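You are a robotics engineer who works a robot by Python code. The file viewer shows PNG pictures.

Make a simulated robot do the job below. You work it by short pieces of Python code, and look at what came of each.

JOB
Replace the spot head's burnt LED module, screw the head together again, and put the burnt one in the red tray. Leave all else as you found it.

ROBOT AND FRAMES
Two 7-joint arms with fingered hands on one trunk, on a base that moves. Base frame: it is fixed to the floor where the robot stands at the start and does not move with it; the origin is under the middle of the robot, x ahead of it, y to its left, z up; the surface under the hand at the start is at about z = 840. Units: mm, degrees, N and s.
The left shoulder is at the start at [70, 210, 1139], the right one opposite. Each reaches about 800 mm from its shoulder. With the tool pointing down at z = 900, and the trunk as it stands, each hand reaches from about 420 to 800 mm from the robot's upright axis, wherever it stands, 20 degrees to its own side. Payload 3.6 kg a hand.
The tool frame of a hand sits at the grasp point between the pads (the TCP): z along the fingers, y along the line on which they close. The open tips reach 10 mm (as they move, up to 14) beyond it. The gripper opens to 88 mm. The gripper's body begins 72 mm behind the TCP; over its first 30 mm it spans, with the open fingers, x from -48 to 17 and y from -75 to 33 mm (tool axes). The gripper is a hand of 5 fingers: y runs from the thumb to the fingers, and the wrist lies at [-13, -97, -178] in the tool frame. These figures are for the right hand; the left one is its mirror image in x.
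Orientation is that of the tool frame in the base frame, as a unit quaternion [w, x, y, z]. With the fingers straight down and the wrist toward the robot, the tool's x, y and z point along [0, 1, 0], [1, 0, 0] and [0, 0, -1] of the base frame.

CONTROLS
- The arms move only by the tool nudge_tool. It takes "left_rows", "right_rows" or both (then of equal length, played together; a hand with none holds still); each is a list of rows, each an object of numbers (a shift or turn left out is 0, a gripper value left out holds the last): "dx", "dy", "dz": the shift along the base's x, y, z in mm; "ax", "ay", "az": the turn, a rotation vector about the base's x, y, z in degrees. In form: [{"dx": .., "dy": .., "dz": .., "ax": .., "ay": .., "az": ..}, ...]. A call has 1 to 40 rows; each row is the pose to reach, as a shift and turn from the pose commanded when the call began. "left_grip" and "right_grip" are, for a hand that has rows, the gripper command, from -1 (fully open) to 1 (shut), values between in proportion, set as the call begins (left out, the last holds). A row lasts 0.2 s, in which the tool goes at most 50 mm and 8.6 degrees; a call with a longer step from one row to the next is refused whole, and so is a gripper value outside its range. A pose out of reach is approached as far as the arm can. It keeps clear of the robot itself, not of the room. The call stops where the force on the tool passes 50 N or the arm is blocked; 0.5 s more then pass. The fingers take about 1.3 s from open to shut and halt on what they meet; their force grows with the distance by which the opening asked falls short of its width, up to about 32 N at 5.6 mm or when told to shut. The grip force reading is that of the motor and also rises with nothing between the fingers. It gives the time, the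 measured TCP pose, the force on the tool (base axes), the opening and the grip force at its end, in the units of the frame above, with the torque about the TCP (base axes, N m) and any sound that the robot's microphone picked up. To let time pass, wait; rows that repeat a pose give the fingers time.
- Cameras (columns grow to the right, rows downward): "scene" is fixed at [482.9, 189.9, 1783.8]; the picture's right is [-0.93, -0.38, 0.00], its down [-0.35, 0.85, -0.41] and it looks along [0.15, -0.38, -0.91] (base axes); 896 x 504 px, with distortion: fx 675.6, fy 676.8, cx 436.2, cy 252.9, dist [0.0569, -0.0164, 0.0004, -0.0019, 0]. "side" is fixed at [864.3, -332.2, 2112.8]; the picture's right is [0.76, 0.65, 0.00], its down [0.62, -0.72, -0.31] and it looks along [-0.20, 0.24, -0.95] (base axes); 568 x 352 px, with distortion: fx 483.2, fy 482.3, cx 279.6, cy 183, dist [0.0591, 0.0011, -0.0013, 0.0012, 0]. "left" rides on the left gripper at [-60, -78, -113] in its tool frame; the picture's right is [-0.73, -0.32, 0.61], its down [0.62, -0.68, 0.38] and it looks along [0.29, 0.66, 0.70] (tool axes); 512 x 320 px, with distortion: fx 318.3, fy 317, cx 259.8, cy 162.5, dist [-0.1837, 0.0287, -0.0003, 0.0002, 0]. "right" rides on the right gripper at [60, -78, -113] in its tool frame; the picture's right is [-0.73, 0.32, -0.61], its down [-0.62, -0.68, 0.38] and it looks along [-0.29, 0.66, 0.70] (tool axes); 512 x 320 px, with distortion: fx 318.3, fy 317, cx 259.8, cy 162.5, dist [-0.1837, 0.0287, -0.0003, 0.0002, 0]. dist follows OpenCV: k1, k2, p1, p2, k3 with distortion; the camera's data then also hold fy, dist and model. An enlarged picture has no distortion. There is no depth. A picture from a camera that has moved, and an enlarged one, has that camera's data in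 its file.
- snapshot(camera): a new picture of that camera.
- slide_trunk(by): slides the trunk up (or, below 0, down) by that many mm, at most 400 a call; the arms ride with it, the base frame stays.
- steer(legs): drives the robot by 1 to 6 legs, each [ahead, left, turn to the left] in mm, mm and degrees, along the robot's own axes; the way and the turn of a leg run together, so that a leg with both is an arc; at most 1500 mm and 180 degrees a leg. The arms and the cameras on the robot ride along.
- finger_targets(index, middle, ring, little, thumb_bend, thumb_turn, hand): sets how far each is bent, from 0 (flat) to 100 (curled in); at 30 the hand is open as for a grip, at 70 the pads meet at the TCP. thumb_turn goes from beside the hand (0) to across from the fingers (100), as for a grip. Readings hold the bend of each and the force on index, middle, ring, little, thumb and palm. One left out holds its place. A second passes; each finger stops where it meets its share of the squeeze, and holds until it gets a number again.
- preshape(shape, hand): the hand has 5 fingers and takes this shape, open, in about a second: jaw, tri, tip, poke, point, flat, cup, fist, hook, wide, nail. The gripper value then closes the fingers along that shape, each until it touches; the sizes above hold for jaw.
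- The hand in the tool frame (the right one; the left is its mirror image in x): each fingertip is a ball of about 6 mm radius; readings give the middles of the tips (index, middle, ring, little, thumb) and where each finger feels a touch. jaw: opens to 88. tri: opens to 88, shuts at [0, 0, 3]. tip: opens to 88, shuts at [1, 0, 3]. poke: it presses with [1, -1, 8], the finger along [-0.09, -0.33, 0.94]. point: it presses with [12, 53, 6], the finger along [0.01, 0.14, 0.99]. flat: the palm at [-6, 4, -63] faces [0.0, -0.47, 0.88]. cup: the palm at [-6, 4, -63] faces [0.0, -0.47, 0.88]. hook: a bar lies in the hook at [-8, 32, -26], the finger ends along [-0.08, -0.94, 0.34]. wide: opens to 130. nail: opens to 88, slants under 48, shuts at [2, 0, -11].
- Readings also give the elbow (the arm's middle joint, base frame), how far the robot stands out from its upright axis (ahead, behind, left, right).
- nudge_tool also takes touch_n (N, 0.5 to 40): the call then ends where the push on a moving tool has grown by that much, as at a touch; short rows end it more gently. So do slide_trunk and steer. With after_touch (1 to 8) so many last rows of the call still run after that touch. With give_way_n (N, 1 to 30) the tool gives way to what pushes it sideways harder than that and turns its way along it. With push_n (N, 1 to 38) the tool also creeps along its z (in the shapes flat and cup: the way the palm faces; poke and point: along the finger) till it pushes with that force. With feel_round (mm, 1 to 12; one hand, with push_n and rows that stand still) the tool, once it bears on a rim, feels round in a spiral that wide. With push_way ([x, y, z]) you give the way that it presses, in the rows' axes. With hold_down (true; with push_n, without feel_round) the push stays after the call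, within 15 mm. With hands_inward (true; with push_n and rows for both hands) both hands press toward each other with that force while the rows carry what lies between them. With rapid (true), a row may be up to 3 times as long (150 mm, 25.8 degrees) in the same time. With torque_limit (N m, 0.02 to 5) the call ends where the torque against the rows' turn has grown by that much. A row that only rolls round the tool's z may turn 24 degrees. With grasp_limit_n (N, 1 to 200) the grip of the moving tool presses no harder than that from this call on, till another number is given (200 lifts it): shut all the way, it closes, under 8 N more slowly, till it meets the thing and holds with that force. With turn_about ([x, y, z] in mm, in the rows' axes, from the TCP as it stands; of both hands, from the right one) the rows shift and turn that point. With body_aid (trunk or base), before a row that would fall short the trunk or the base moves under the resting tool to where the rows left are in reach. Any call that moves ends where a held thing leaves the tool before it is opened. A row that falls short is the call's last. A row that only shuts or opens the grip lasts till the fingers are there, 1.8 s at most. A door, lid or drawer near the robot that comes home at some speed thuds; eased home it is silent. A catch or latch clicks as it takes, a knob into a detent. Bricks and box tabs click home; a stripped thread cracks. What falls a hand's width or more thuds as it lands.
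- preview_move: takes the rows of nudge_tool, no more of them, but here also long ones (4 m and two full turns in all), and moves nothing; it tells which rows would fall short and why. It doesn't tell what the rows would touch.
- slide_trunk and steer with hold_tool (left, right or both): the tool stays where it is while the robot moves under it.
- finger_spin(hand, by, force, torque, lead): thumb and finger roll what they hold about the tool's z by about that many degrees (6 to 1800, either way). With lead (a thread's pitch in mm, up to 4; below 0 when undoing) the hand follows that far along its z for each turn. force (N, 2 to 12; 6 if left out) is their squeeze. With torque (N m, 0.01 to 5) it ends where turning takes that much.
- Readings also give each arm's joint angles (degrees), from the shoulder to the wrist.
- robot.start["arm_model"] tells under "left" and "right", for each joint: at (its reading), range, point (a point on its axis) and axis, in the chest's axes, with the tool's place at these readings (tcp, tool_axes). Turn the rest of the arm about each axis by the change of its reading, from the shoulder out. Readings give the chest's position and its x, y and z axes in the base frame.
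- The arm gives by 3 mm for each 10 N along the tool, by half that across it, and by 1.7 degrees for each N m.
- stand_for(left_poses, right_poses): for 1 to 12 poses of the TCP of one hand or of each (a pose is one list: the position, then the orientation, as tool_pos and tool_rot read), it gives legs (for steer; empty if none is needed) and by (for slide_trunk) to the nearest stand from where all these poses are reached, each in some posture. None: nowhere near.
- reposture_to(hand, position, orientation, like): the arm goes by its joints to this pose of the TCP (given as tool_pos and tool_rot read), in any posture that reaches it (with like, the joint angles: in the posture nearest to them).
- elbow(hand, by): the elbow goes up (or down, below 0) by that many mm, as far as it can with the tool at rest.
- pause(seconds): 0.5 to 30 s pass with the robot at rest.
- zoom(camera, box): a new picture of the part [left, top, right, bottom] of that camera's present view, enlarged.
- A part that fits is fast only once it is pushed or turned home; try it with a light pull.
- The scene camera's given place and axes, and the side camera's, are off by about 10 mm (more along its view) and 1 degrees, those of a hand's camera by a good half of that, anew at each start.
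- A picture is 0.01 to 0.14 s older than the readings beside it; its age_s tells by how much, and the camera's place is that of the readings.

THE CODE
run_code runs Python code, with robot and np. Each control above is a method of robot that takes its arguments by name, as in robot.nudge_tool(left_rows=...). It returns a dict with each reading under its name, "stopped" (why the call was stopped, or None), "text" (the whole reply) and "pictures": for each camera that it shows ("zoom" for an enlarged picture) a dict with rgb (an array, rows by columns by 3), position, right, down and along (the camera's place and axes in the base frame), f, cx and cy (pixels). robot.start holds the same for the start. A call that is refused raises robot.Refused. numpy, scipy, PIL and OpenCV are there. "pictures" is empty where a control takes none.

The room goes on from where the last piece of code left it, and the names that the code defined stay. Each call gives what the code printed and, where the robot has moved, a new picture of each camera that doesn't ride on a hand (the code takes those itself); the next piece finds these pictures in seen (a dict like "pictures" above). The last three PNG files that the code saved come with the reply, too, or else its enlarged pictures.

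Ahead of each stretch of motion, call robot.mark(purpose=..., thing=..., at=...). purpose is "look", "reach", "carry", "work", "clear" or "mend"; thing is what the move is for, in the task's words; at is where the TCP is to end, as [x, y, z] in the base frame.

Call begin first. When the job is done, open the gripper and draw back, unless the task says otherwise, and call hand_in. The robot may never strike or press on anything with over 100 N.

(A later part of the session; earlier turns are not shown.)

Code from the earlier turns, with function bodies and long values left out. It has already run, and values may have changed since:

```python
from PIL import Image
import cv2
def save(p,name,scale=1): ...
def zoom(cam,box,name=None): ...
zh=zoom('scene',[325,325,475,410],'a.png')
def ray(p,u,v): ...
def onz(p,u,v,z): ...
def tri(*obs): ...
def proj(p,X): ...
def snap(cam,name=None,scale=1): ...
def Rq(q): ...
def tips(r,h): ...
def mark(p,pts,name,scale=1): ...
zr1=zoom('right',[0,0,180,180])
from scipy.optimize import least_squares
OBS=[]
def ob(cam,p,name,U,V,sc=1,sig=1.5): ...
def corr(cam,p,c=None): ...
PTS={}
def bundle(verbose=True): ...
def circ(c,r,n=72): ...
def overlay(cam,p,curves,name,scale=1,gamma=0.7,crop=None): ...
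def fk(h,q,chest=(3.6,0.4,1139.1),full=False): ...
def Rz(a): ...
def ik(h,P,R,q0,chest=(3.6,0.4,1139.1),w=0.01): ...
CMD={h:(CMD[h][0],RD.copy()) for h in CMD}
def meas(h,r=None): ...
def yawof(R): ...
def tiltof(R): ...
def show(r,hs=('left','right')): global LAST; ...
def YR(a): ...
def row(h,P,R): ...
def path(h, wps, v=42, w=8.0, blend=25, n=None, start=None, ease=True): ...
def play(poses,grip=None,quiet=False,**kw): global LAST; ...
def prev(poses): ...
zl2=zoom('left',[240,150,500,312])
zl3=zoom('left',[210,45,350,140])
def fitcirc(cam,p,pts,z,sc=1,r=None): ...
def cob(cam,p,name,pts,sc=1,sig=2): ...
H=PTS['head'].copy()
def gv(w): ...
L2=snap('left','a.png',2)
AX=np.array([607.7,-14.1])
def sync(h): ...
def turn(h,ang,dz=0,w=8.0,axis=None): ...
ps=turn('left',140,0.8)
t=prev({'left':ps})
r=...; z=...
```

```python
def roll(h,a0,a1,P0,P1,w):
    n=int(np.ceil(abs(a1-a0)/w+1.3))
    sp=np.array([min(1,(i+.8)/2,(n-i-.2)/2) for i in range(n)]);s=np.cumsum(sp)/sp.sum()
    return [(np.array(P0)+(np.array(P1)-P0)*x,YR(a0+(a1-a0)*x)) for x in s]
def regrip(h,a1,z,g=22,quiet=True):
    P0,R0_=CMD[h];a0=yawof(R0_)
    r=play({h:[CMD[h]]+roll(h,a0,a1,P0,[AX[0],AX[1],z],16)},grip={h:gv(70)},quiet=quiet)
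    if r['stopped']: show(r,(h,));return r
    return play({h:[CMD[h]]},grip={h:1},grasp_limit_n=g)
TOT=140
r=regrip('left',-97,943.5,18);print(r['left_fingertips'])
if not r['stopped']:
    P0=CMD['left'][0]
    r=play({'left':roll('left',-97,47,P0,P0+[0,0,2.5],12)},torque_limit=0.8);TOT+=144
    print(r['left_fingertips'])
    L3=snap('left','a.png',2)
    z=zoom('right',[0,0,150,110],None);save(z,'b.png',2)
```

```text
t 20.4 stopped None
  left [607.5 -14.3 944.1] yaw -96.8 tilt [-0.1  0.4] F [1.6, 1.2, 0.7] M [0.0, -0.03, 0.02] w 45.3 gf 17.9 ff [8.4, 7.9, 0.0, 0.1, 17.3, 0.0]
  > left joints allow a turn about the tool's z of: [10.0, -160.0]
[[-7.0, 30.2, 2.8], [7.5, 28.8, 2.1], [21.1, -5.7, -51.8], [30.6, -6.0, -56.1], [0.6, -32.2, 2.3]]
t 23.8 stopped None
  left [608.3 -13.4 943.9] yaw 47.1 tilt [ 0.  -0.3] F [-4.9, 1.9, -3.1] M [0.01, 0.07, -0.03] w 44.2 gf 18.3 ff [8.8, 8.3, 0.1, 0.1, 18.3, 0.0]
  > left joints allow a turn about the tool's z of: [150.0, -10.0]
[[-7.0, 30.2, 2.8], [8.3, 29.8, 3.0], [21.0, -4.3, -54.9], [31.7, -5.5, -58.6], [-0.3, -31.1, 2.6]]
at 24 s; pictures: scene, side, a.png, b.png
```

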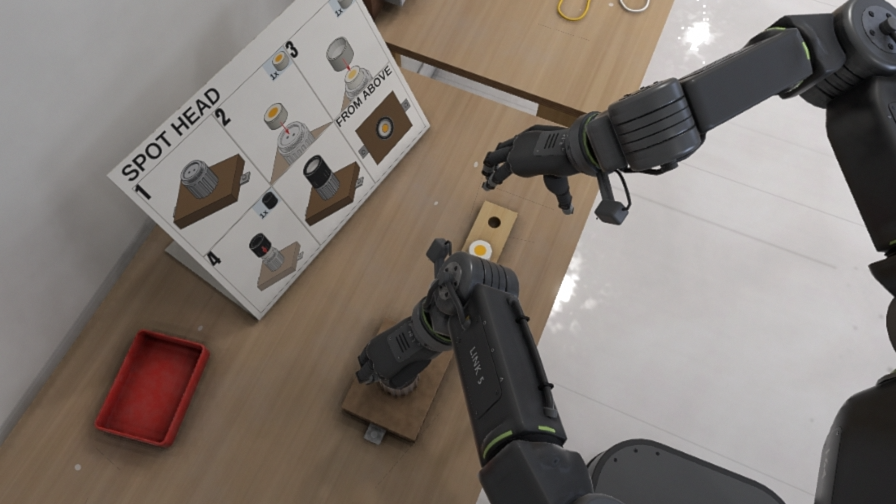

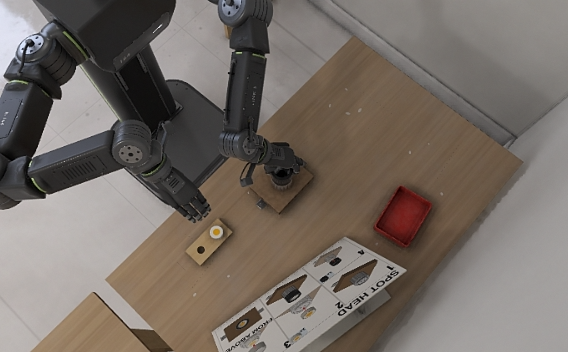

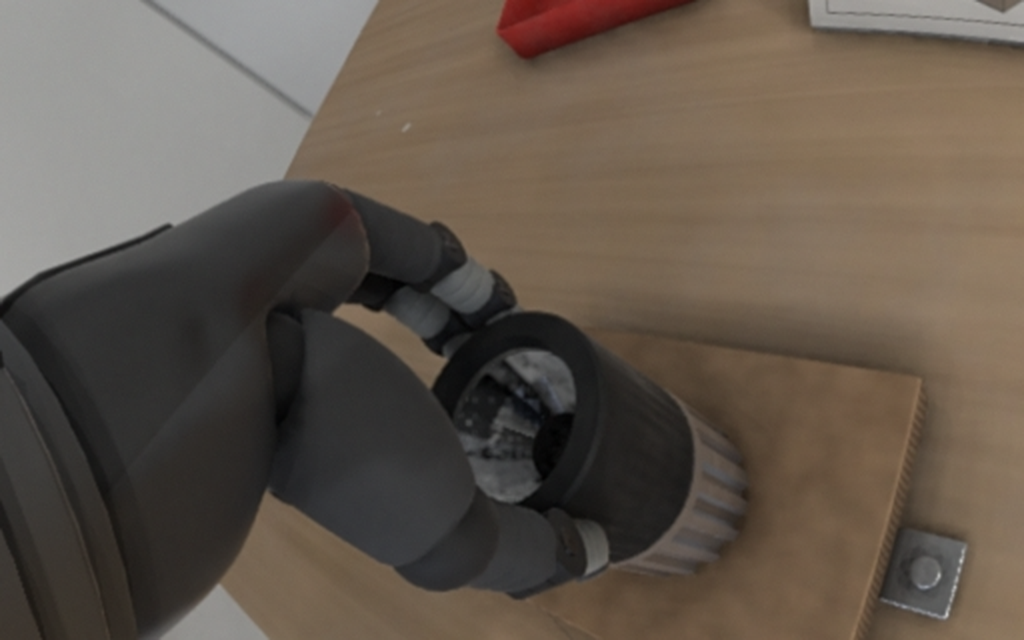

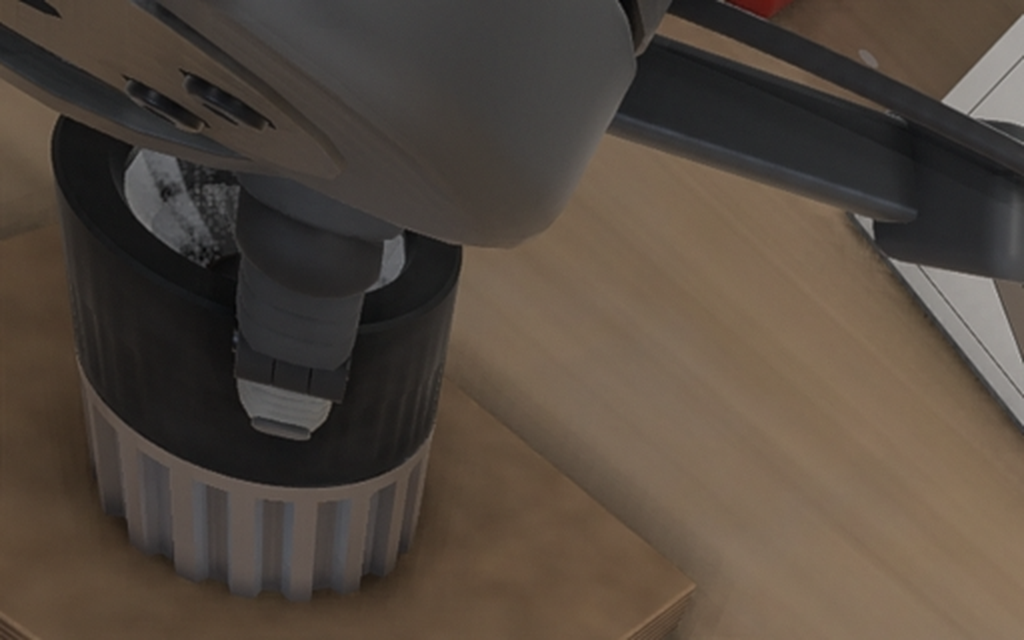

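```python
def enh(a,lo=10,hi=70):
    return np.clip((np.asarray(a,float)-lo)/(hi-lo)*255,0,255).astype(np.uint8)
zr4=zoom('right',[0,0,180,180])
def crop(p,b,sc=3): return cv2.resize(np.asarray(p['rgb'])[b[1]:b[3],b[0]:b[2]].astype(np.uint8),None,fx=sc,fy=sc,interpolation=cv2.INTER_CUBIC)
Image.fromarray(np.hstack([enh(crop(zr1,[0,10,180,220],4)),enh(crop(zr4,[0,10,180,220],4))])).save('a.png')
Image.fromarray(np.hstack([enh(crop(L2,[200,140,380,300],4),20,90),enh(crop(L3,[200,140,380,300],4),20,90)])).save('b.png')
zh2=zoom('scene',[325,325,475,410])
Image.fromarray(np.hstack([enh(crop(zh,[270,200,600,440],2),20,110),enh(crop(zh2,[270,200,600,440],2),20,110)])).save('c.png')
print(r['text'])
```

```text
time: 23.8
left_tool_pos: [608.3, -13.4, 943.9]
left_tool_rot: [0.002, 0.366, 0.931, 0.001]
left_ft_force: [-4.9, 1.9, -3.1]
left_moment: [0.01, 0.07, -0.03]
left_width: 44.2
left_gripper_force: 18.3
left_shape: tri
left_bend: [48.0, 49.0, 100.0, 100.0, 52.0, 100.0]
left_finger forces: [8.8, 8.3, 0.1, 0.1, 18.3, 0.0]
left_fingertips: [[-7.0, 30.2, 2.8], [8.3, 29.8, 3.0], [21.0, -4.3, -54.9], [31.7, -5.5, -58.6], [-0.3, -31.1, 2.6]]
left_touch: [[-7.7, 25.9, 3.1], [7.2, 26.0, 2.4], -, -, [0.0, -28.5, 2.5]]
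left_joint angles: [108.5, -7.4, -124.8, 63.2, 89.2, -80.9, 115.1]
left_elbow: [362.2, 146.1, 1217.8]
right_tool_pos: [520.3, -228.0, 1077.1]
right_tool_rot: [-0.001, 0.707, 0.707, -0.001]
right_ft_force: [-0.5, 0.0, -0.6]
right_moment: [0.02, 0.0, -0.02]
right_width: 87.7
right_gripper_force: 0.1
right_shape: jaw
right_bend: [30.0, 30.0, 30.0, 30.0, 30.0, 97.0]
right_finger forces: [0.1, 0.0, 0.0, 0.1, 0.0, 0.0]
right_fingertips: [[5.1, 48.4, 2.3], [-9.6, 49.7, 2.2], [-23.6, 50.4, 0.2], [-35.4, 47.7, -15.9], [-0.2, -49.4, 1.7]]
right_joint angles: [106.0, 59.8, -86.4, 114.7, -105.8, 81.3, -124.2]
right_elbow: [240.8, -460.5, 1190.5]
left joints allow a turn about the tool's z of: [150.0, -10.0]
trunk travel left (down, up): [-675.0, 265.0]
robot x, y, heading: [-1.1, 1.6, 0.0]
stands out: [651.0, 267.0, 269.0, 529.0]
chest position: [3.8, -1.6, 1137.6]
chest axes: [[1.0, 0.0001, -0.0031], [-0.0001, 1.0, 0.0011], [0.0031, -0.0011, 1.0]]
at 24 s; pictures: a.png, b.png, c.png
```

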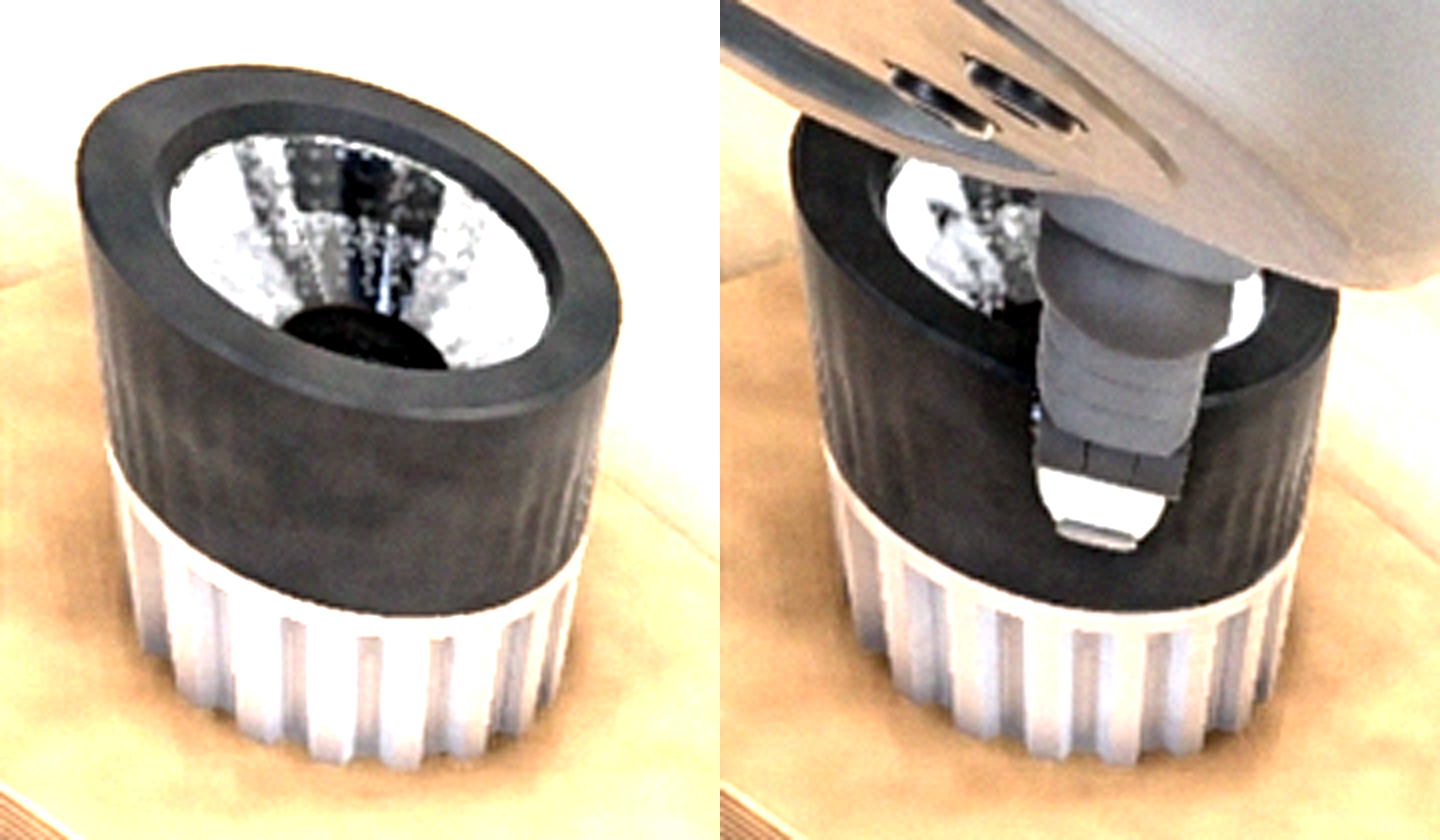

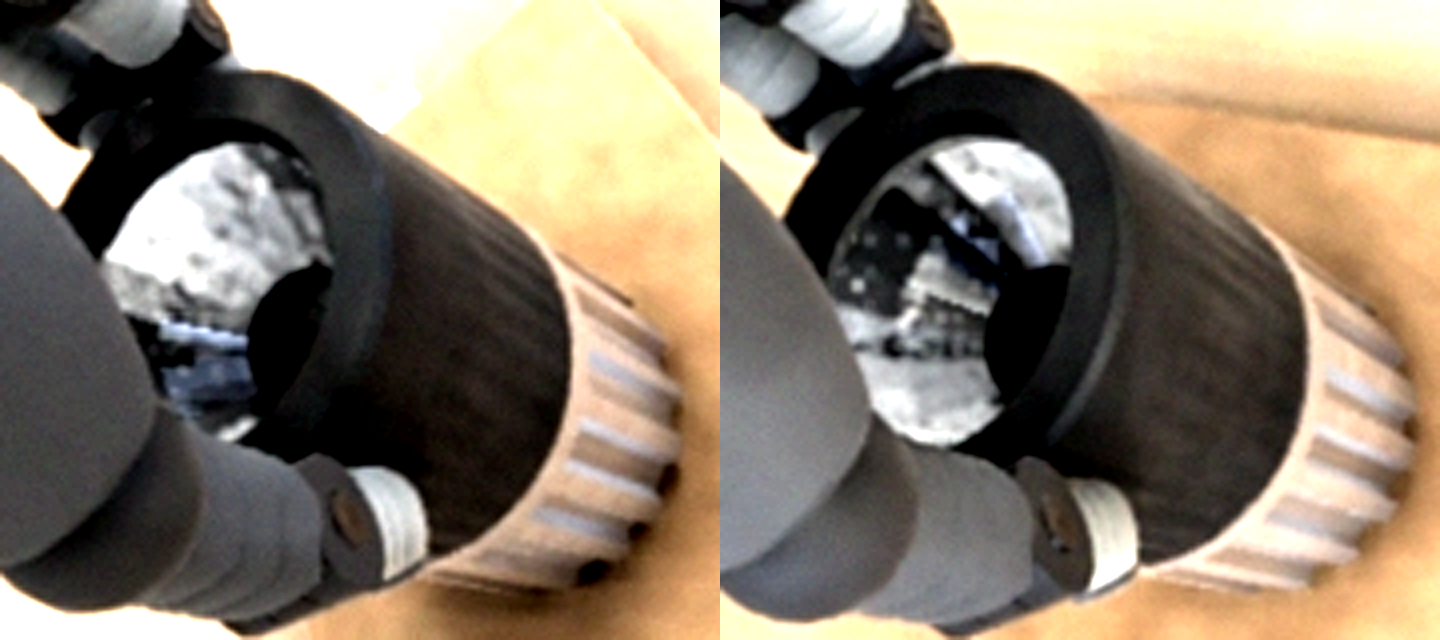

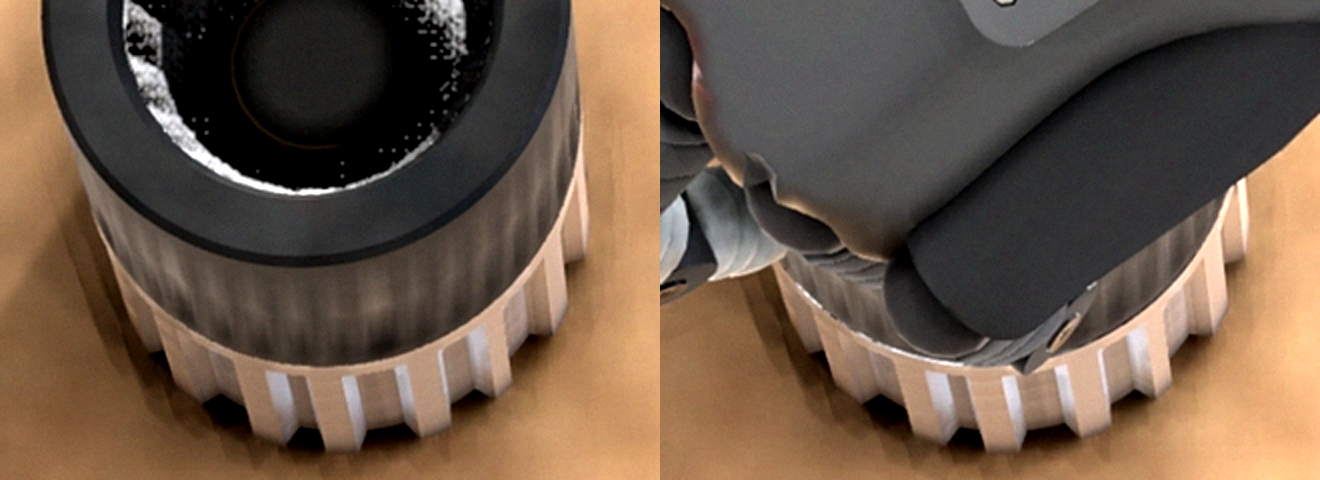

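```python
ZG=943.5
for k in range(2):
    ZG+=0.5
    r=regrip('left',-97,ZG,18)
    if r['stopped']: break
    P0=CMD['left'][0]
    r=play({'left':roll('left',-97,47,P0,P0+[-1.0,0,4.0],13)},torque_limit=0.8);TOT+=144
    print('total',TOT,r['left_fingertips'])
    if r['stopped'] or r['left_ft_force'][2]>-2.0: break
L3=snap('left','a.png',2)
zr4=zoom('right',[0,0,180,180])
Image.fromarray(np.hstack([crop(zr1,[0,10,180,220],4),crop(zr4,[0,10,180,220],4)])).save('b.png')
```

```text
t 29.7 stopped None
  left [608.8 -13.8 945.1] yaw -97.1 tilt [0.  0.6] F [0.3, 0.6, -0.9] M [0.0, 0.03, -0.03] w 47.5 gf 18.0 ff [7.9, 7.2, 0.0, 0.0, 15.9, 0.0]
  > left joints allow a turn about the tool's z of: [10.0, -160.0]
t 32.9 stopped None
  left [608.7 -13.  945.7] yaw 46.7 tilt [-0.  -0.1] F [0.5, 0.7, -4.5] M [0.0, 0.0, -0.04] w 44.2 gf 17.8 ff [10.9, 10.0, 0.0, 0.1, 17.1, 0.0]
  > left joints allow a turn about the tool's z of: [150.0, -10.0]
total 428 [[-8.6, 30.6, 2.9], [7.3, 29.2, 2.5], [21.0, -3.7, -55.3], [31.0, -4.0, -59.3], [0.0, -30.5, 1.5]]
t 39.1 stopped None
  left [608.4 -14.3 944.9] yaw -97.0 tilt [0.  0.1] F [0.0, 0.8, -0.4] M [0.03, -0.02, -0.06] w 47.5 gf 18.1 ff [8.3, 8.2, 0.0, 0.0, 17.2, 0.0]
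  > left joints allow a turn about the tool's z of: [10.0, -160.0]
t 42.4 stopped None
  left [607.4 -14.1 945.8] yaw 46.9 tilt [-0.1  0. ] F [-1.7, 1.9, -4.4] M [0.0, -0.02, -0.04] w 44.6 gf 17.5 ff [8.9, 8.9, 0.1, 0.0, 16.5, 0.1]
  > left joints allow a turn about the tool's z of: [150.0, -10.0]
total 572 [[-7.9, 29.9, 3.6], [7.5, 29.6, 2.7], [21.1, -3.3, -55.1], [31.6, -5.3, -60.1], [1.3, -30.9, 2.8]]
at 42 s; pictures: scene, side, a.png, b.png
```

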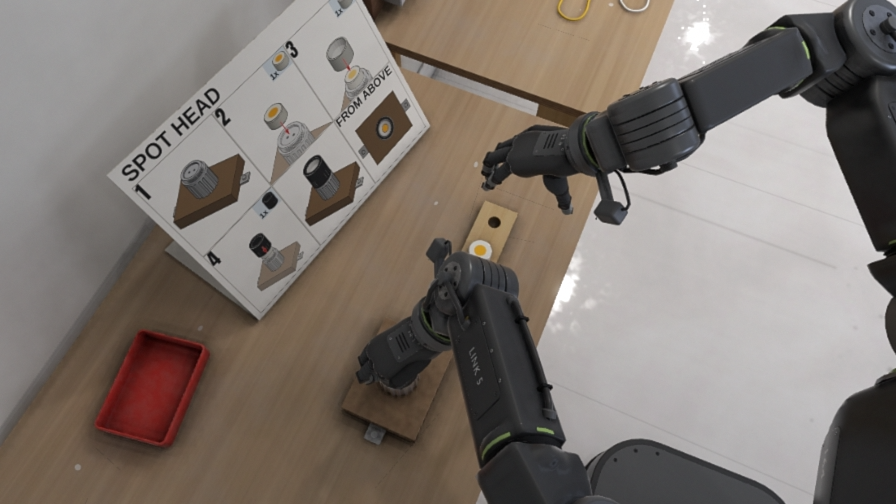

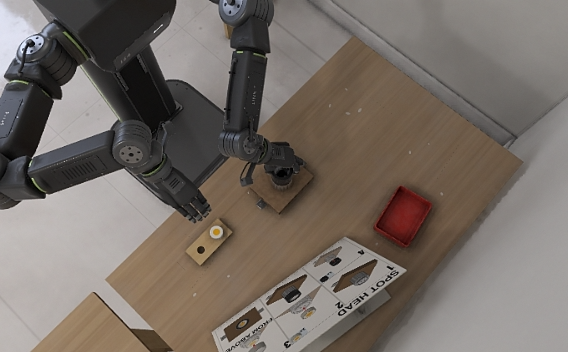

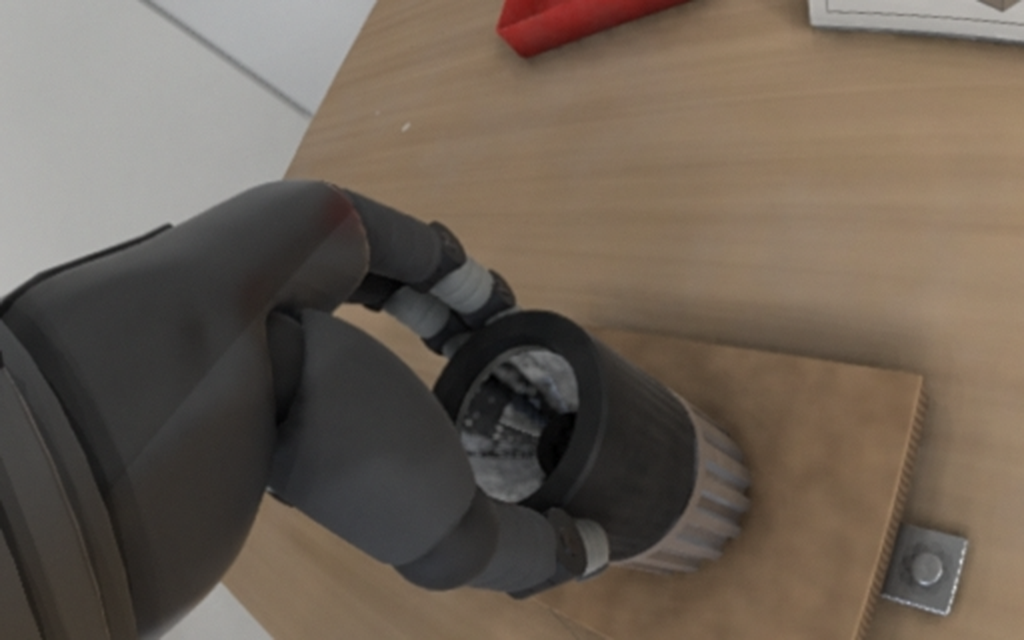

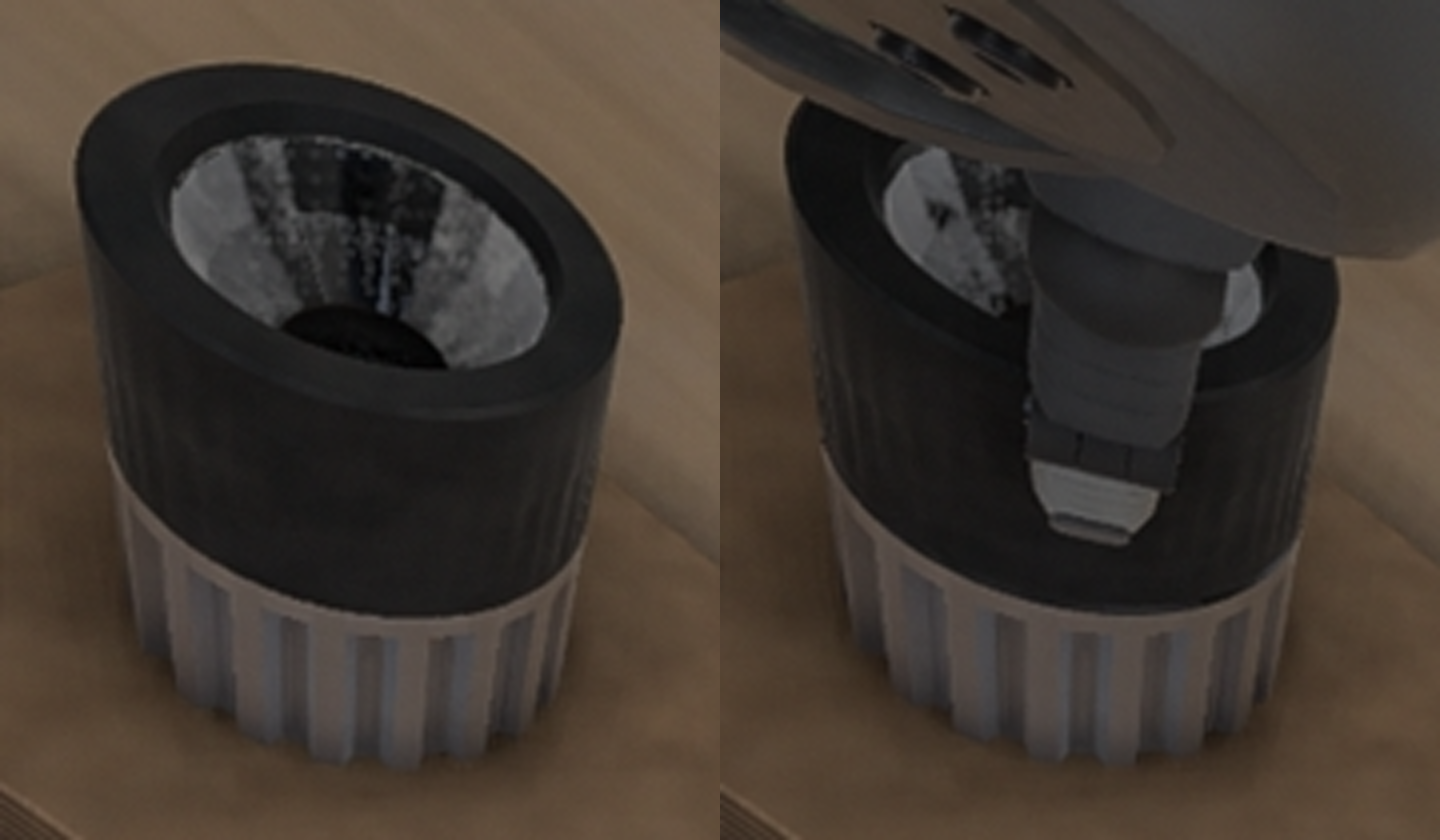

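```python
def unscrew(nmax):
    global ZG,TOT
    for k in range(nmax):
        ZG+=0.6
        r=regrip('left',-97,ZG,18)
        if r['stopped']: break
        z0=r['left_tool_pos'][2]
        P0=CMD['left'][0]
        r=play({'left':roll('left',-97,47,P0,P0+[-1.0,0,4.0],13)},torque_limit=0.8);TOT+=144
        print('total',TOT,'rise',r['left_tool_pos'][2]-z0)
        if r['stopped'] or r['left_ft_force'][2]>-2.3: break
    return r
r=unscrew(3)
L3=snap('left','a.png',2)
zr4=zoom('right',[0,0,180,180])
Image.fromarray(np.hstack([crop(zr1,[0,10,180,220],4),crop(zr4,[0,10,180,220],4)])).save('b.png')
```

```text
t 48.7 stopped None
  left [608.6 -14.6 944.8] yaw -97.0 tilt [0.1 0.2] F [0.9, 0.2, -0.4] M [0.03, 0.01, 0.01] w 44.9 gf 18.0 ff [7.9, 9.1, 0.1, 0.1, 17.6, 0.0]
  > left joints allow a turn about the tool's z of: [10.0, -160.0]
t 51.9 stopped None
  left [607.4 -13.4 945.8] yaw 46.8 tilt [-0.2  0.2] F [-0.5, 1.5, -4.7] M [-0.02, 0.0, 0.01] w 44.4 gf 18.1 ff [9.5, 9.5, 0.0, 0.0, 16.5, 0.0]
  > left joints allow a turn about the tool's z of: [150.0, -10.0]
total 716 rise 1.0
t 58.3 stopped None
  left [608.1 -15.4 944.6] yaw -97.0 tilt [0.1 0.2] F [-0.3, -0.6, 0.3] M [0.05, 0.0, 0.04] w 47.7 gf 18.2 ff [8.5, 9.3, 0.0, 0.0, 16.7, 0.0]
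  > left joints allow a turn about the tool's z of: [10.0, -160.0]
t 61.5 stopped None
  left [608.8 -14.3 948.2] yaw 47.2 tilt [-0.2  0.1] F [2.4, 1.6, -4.2] M [0.03, -0.03, -0.05] w 45.4 gf 17.8 ff [9.0, 9.4, 0.1, 0.0, 15.7, 0.0]
  > left joints allow a turn about the tool's z of: [150.0, -10.0]
total 860 rise 3.6000000000000227
t 67.7 stopped None
  left [608.2 -14.3 946.5] yaw -96.9 tilt [0.2 0.1] F [0.3, 0.2, -0.4] M [0.05, -0.03, 0.03] w 48.7 gf 18.3 ff [7.6, 6.7, 0.0, 0.1, 14.3, 0.0]
  > left joints allow a turn about the tool's z of: [10.0, -160.0]
t 71.0 stopped None
  left [608.1 -13.2 949.2] yaw 46.9 tilt [-0.5  0.1] F [-1.6, 2.8, -2.0] M [-0.01, -0.02, -0.05] w 44.5 gf 18.1 ff [9.7, 9.1, 0.0, 0.0, 16.9, 0.0]
  > left joints allow a turn about the tool's z of: [150.0, -10.0]
total 1004 rise 2.7000000000000455
at 71 s; pictures: scene, side, a.png, b.png
```

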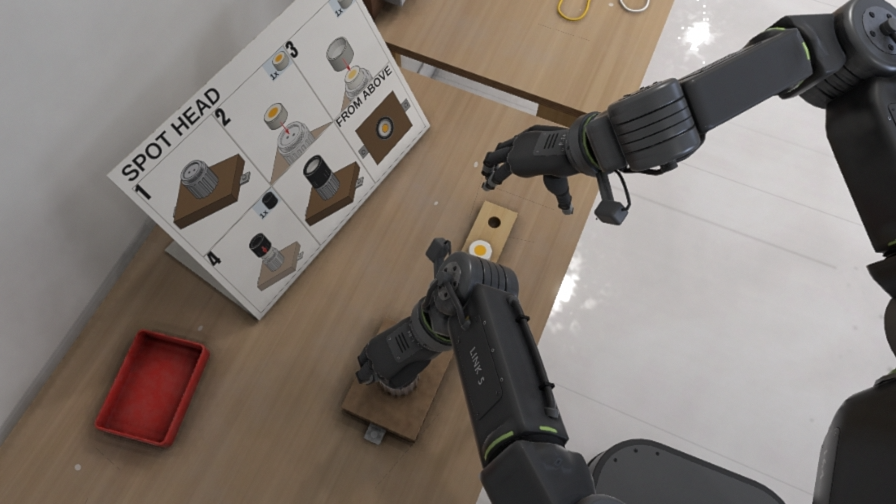

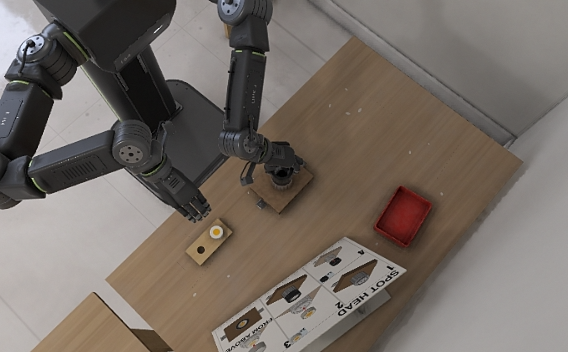

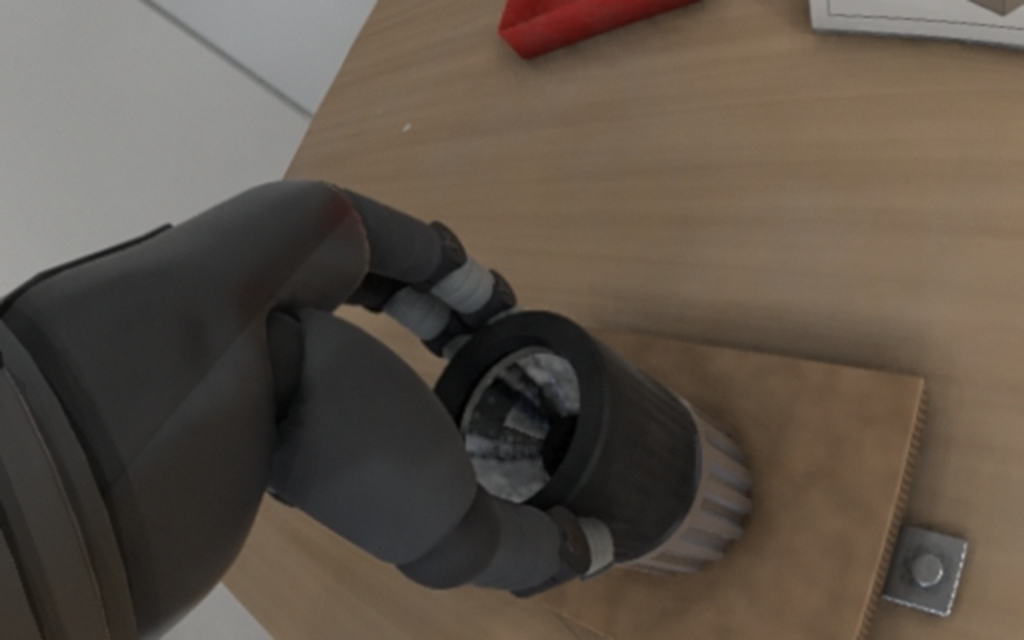

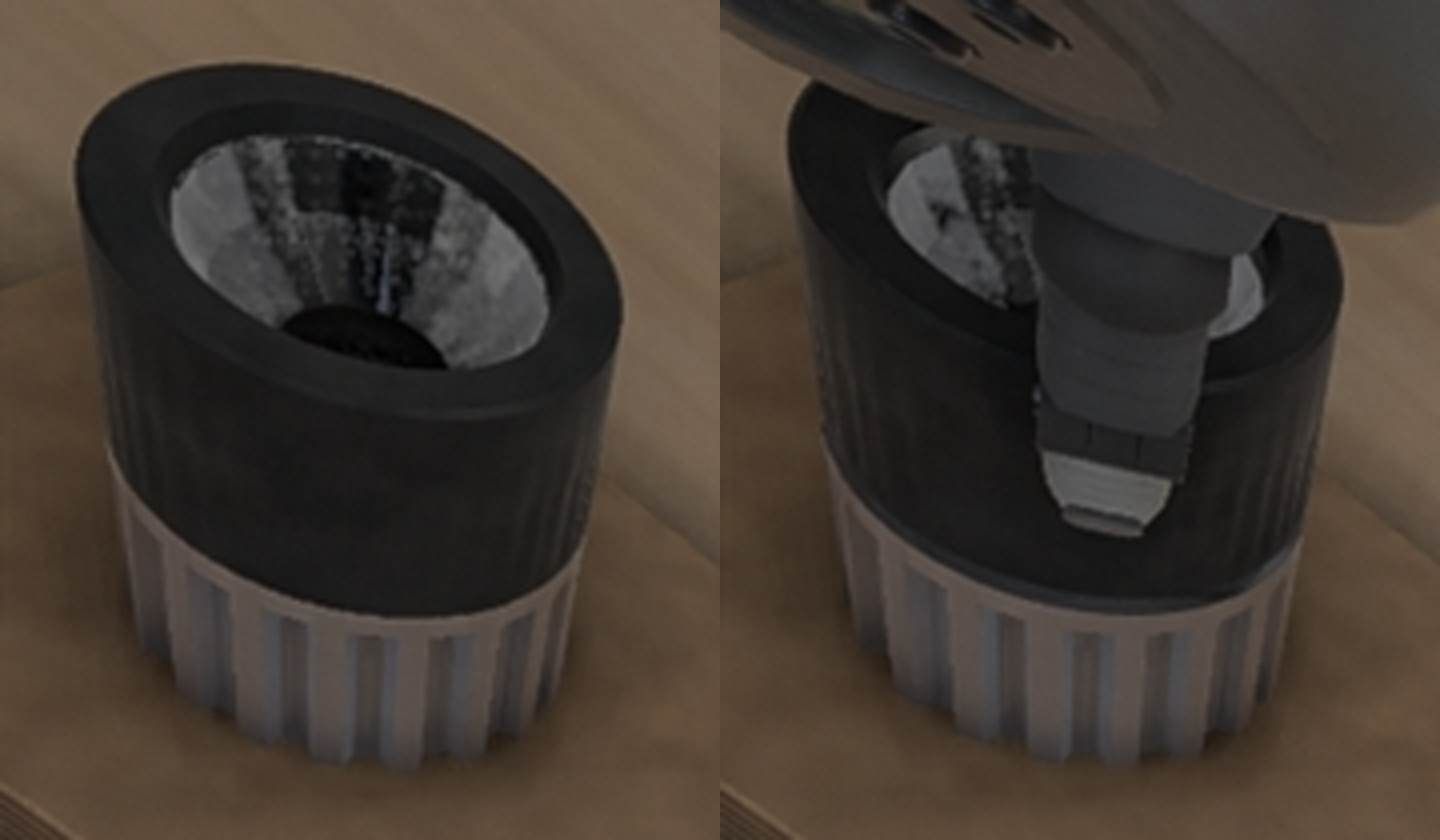

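```python
P0,R0_=CMD['left'];BZ_FREE=P0.copy();print(P0)
ps=[(P0+[0,0,d],R0_) for d in(2,4,7,10)]
robot.mark(purpose='work',thing="lift the bezel off the spot head",at=[float(x) for x in ps[-1][0]])
r=play({'left':ps},touch_n=5)
print(r['left_fingertips'])
zr4=zoom('right',[0,0,180,180])
Image.fromarray(np.hstack([crop(zr1,[0,0,180,220],4),crop(zr4,[0,0,180,220],4)])).save('b.png')
```

```text
[606.7 -14.1 950.3]
t 72.2 stopped stopped in row 3 (left hand): the force on the tool changed by as much as was asked; the commanded pose now lies on the row's line, as far along as the tool got
  left [608.  -13.2 949.2] yaw 46.9 tilt [-0.4  0. ] F [-2.6, 0.8, 0.6] M [0.03, 0.01, -0.02] w 44.5 gf 17.6 ff [9.5, 8.4, 0.0, 0.0, 17.4, 0.1]
  > left joints allow a turn about the tool's z of: [150.0, -10.0]
  > stopped in row 3 (left hand): the force on the tool changed by as much as was asked; the commanded pose now lies on the row's line, as far along as the tool got
[[-6.8, 30.2, 2.4], [8.7, 28.5, 4.2], [20.9, -4.1, -55.7], [30.5, -4.7, -60.3], [-0.8, -32.6, 3.5]]
at 72 s; pictures: scene, side, b.png
```

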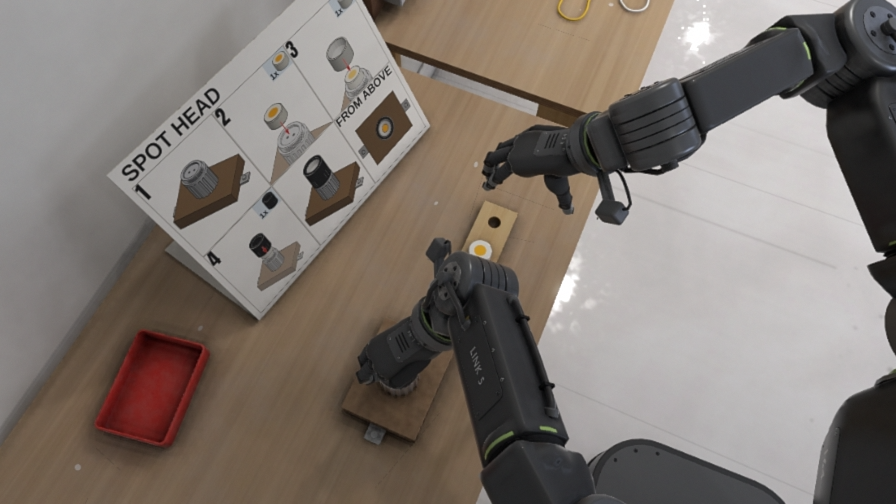

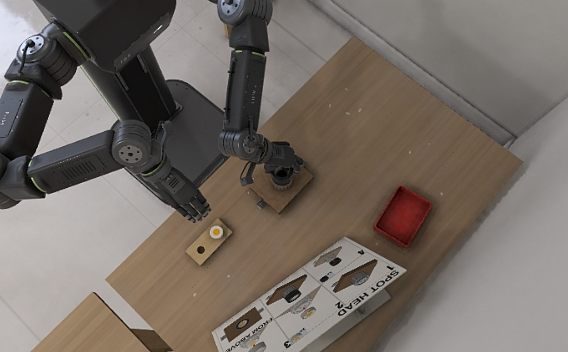

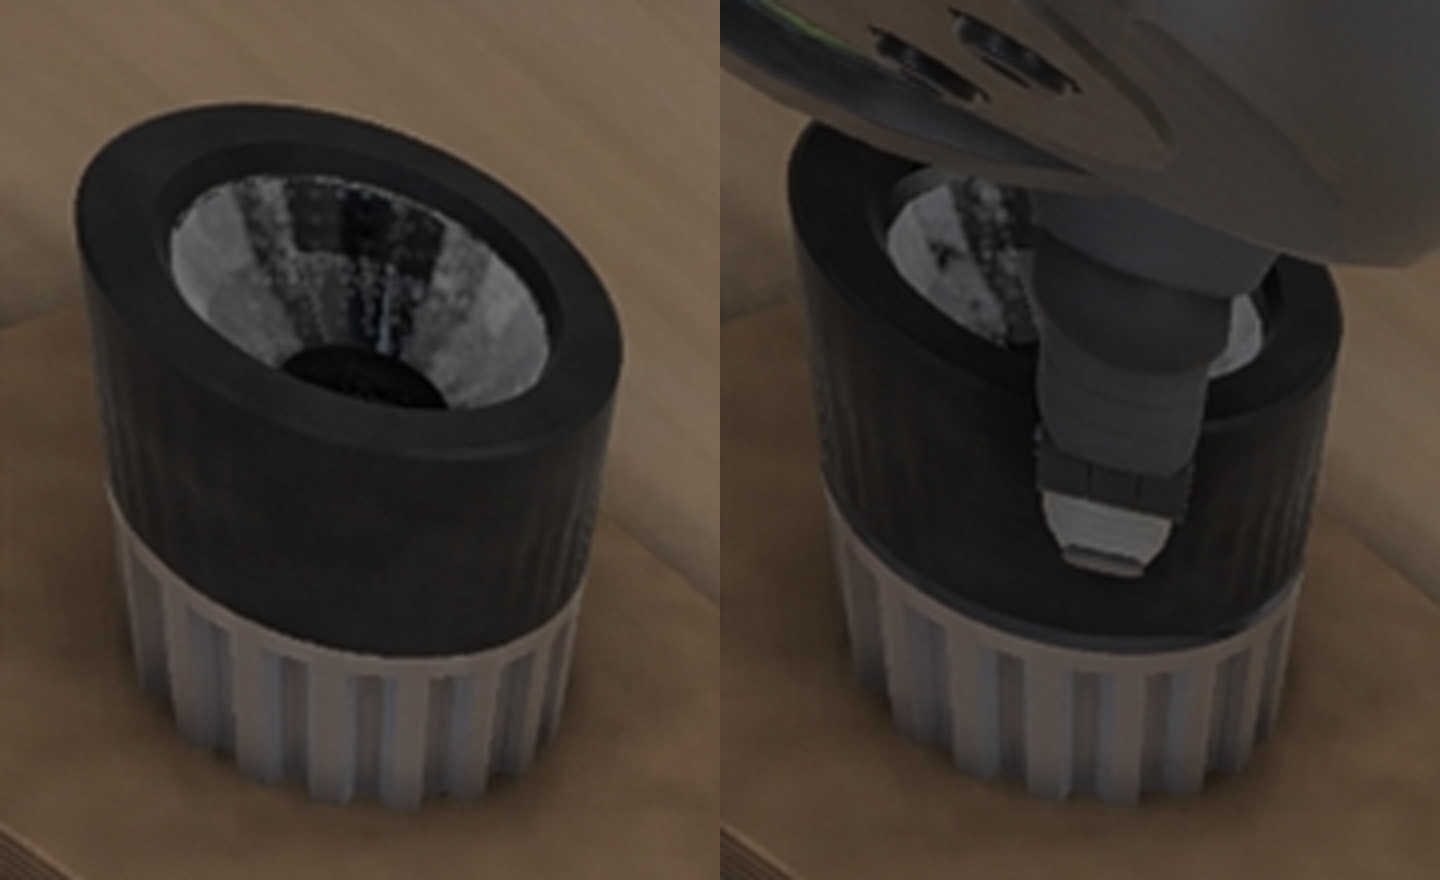

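```python
robot.mark(purpose='work',thing="unscrew the spot head's bezel",at=[607.7,-14.1,950.])
CMD['left']=(CMD['left'][0]+[-1.0,-0.5,0],CMD['left'][1])
def unscrew(nmax):
    global ZG,TOT
    for k in range(nmax):
        ZG+=0.6
        r=regrip('left',-97,ZG,18)
        if r['stopped']: break
        z0=r['left_tool_pos'][2]
        P0=CMD['left'][0]
        r=play({'left':roll('left',-97,47,P0,P0+[-1.0,0,5.0],13)},torque_limit=0.8);TOT+=144
        print('total',TOT,'rise',r['left_tool_pos'][2]-z0)
        if r['stopped'] or r['left_ft_force'][2]>-2.3: break
    return r
r=unscrew(2)
L3=snap('left','a.png',2)
zr4=zoom('right',[0,0,180,180])
Image.fromarray(np.hstack([crop(zr1,[0,0,180,220],4),crop(zr4,[0,0,180,220],4)])).save('b.png')
```

```text
t 77.7 stopped None
  left [607.6 -15.4 946.5] yaw -96.8 tilt [-0.2 -0.1] F [-0.6, 0.1, -0.7] M [-0.01, -0.02, 0.0] w 49.4 gf 17.5 ff [6.4, 6.9, 0.0, 0.0, 13.6, 0.0]
  > left joints allow a turn about the tool's z of: [10.0, -160.0]
t 81.0 stopped None
  left [606.4 -13.7 951.8] yaw 46.9 tilt [ 0.1 -0.4] F [0.9, 1.6, -0.6] M [-0.02, -0.03, -0.01] w 44.6 gf 18.2 ff [8.9, 9.5, 0.0, 0.0, 17.3, 0.0]
  > left joints allow a turn about the tool's z of: [150.0, -10.0]
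total 1148 rise 5.2999999999999545
at 81 s; pictures: scene, side, a.png, b.png
```

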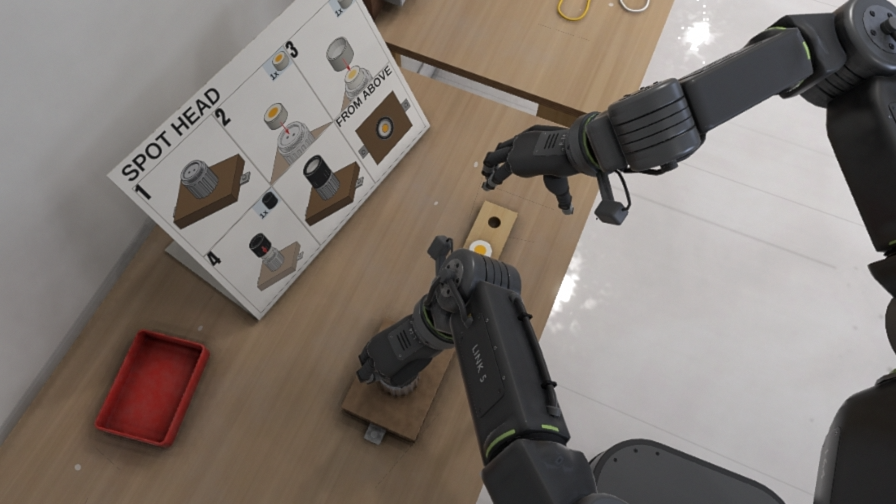

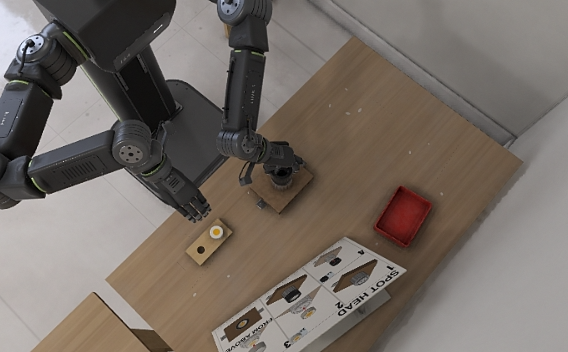

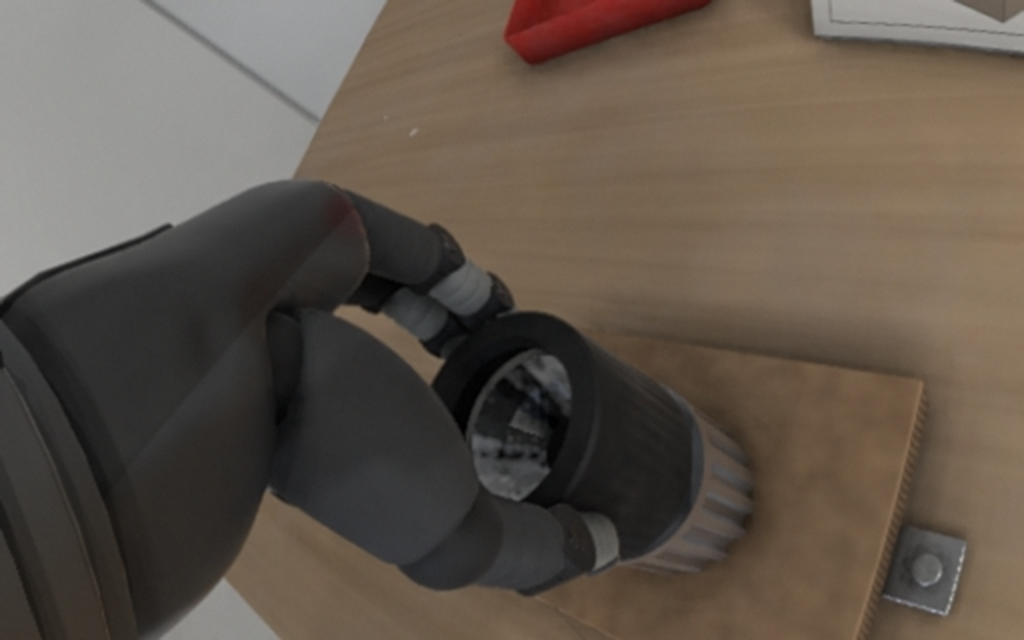

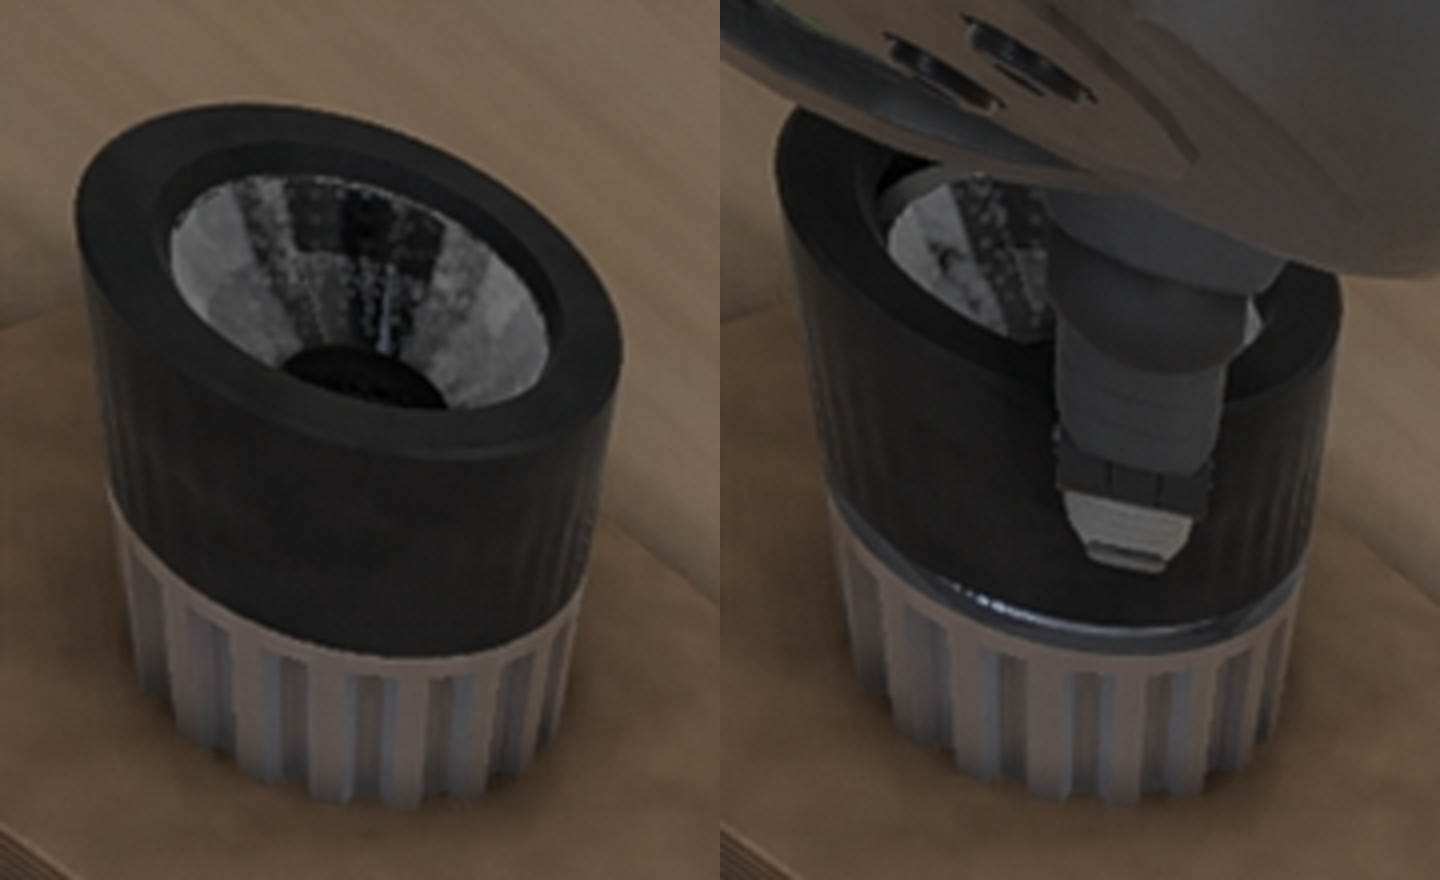

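```python
BZ_FREE=meas('left');L_free=L3;BZ_CMD=CMD['left']
P0,R0_=CMD['left']
ps=[(P0+[0,0,d],YR(47-max(0,d-8)*0.25)) for d in(2,5,9,14,19,24,29,34,39,44,49,54)]
t=prev({'left':ps})
if t.startswith('every'):
    robot.mark(purpose='carry',thing="the bezel, off the spot head",at=[float(x) for x in ps[-1][0]])
    r=play({'left':ps},touch_n=5)
    L4=snap('left','a.png',2)
    zr4=zoom('right',[0,0,180,180]);save(zr4,'b.png',2)
```

```text
every row is in reach
left fingertips at the last pose, as now bent (base frame): [[634.0, -3.0, 1003.0], [626.0, 8.0, 1003.0], [592.0, 0.0, 1061.0], [585.0, 7.0, 1065.0], [582.0, -35.0, 1003.0]]
t 83.9 stopped None
  left [ 605.5  -14.9 1004.7] yaw 35.7 tilt [ 0.5 -0. ] F [0.2, 0.9, -0.1] M [0.02, 0.01, 0.02] w 45.2 gf 18.2 ff [8.1, 9.3, 0.1, 0.0, 17.0, 0.0]
  > left joints allow a turn about the tool's z of: [140.0, -20.0]
at 84 s; pictures: scene, side, a.png, b.png
```

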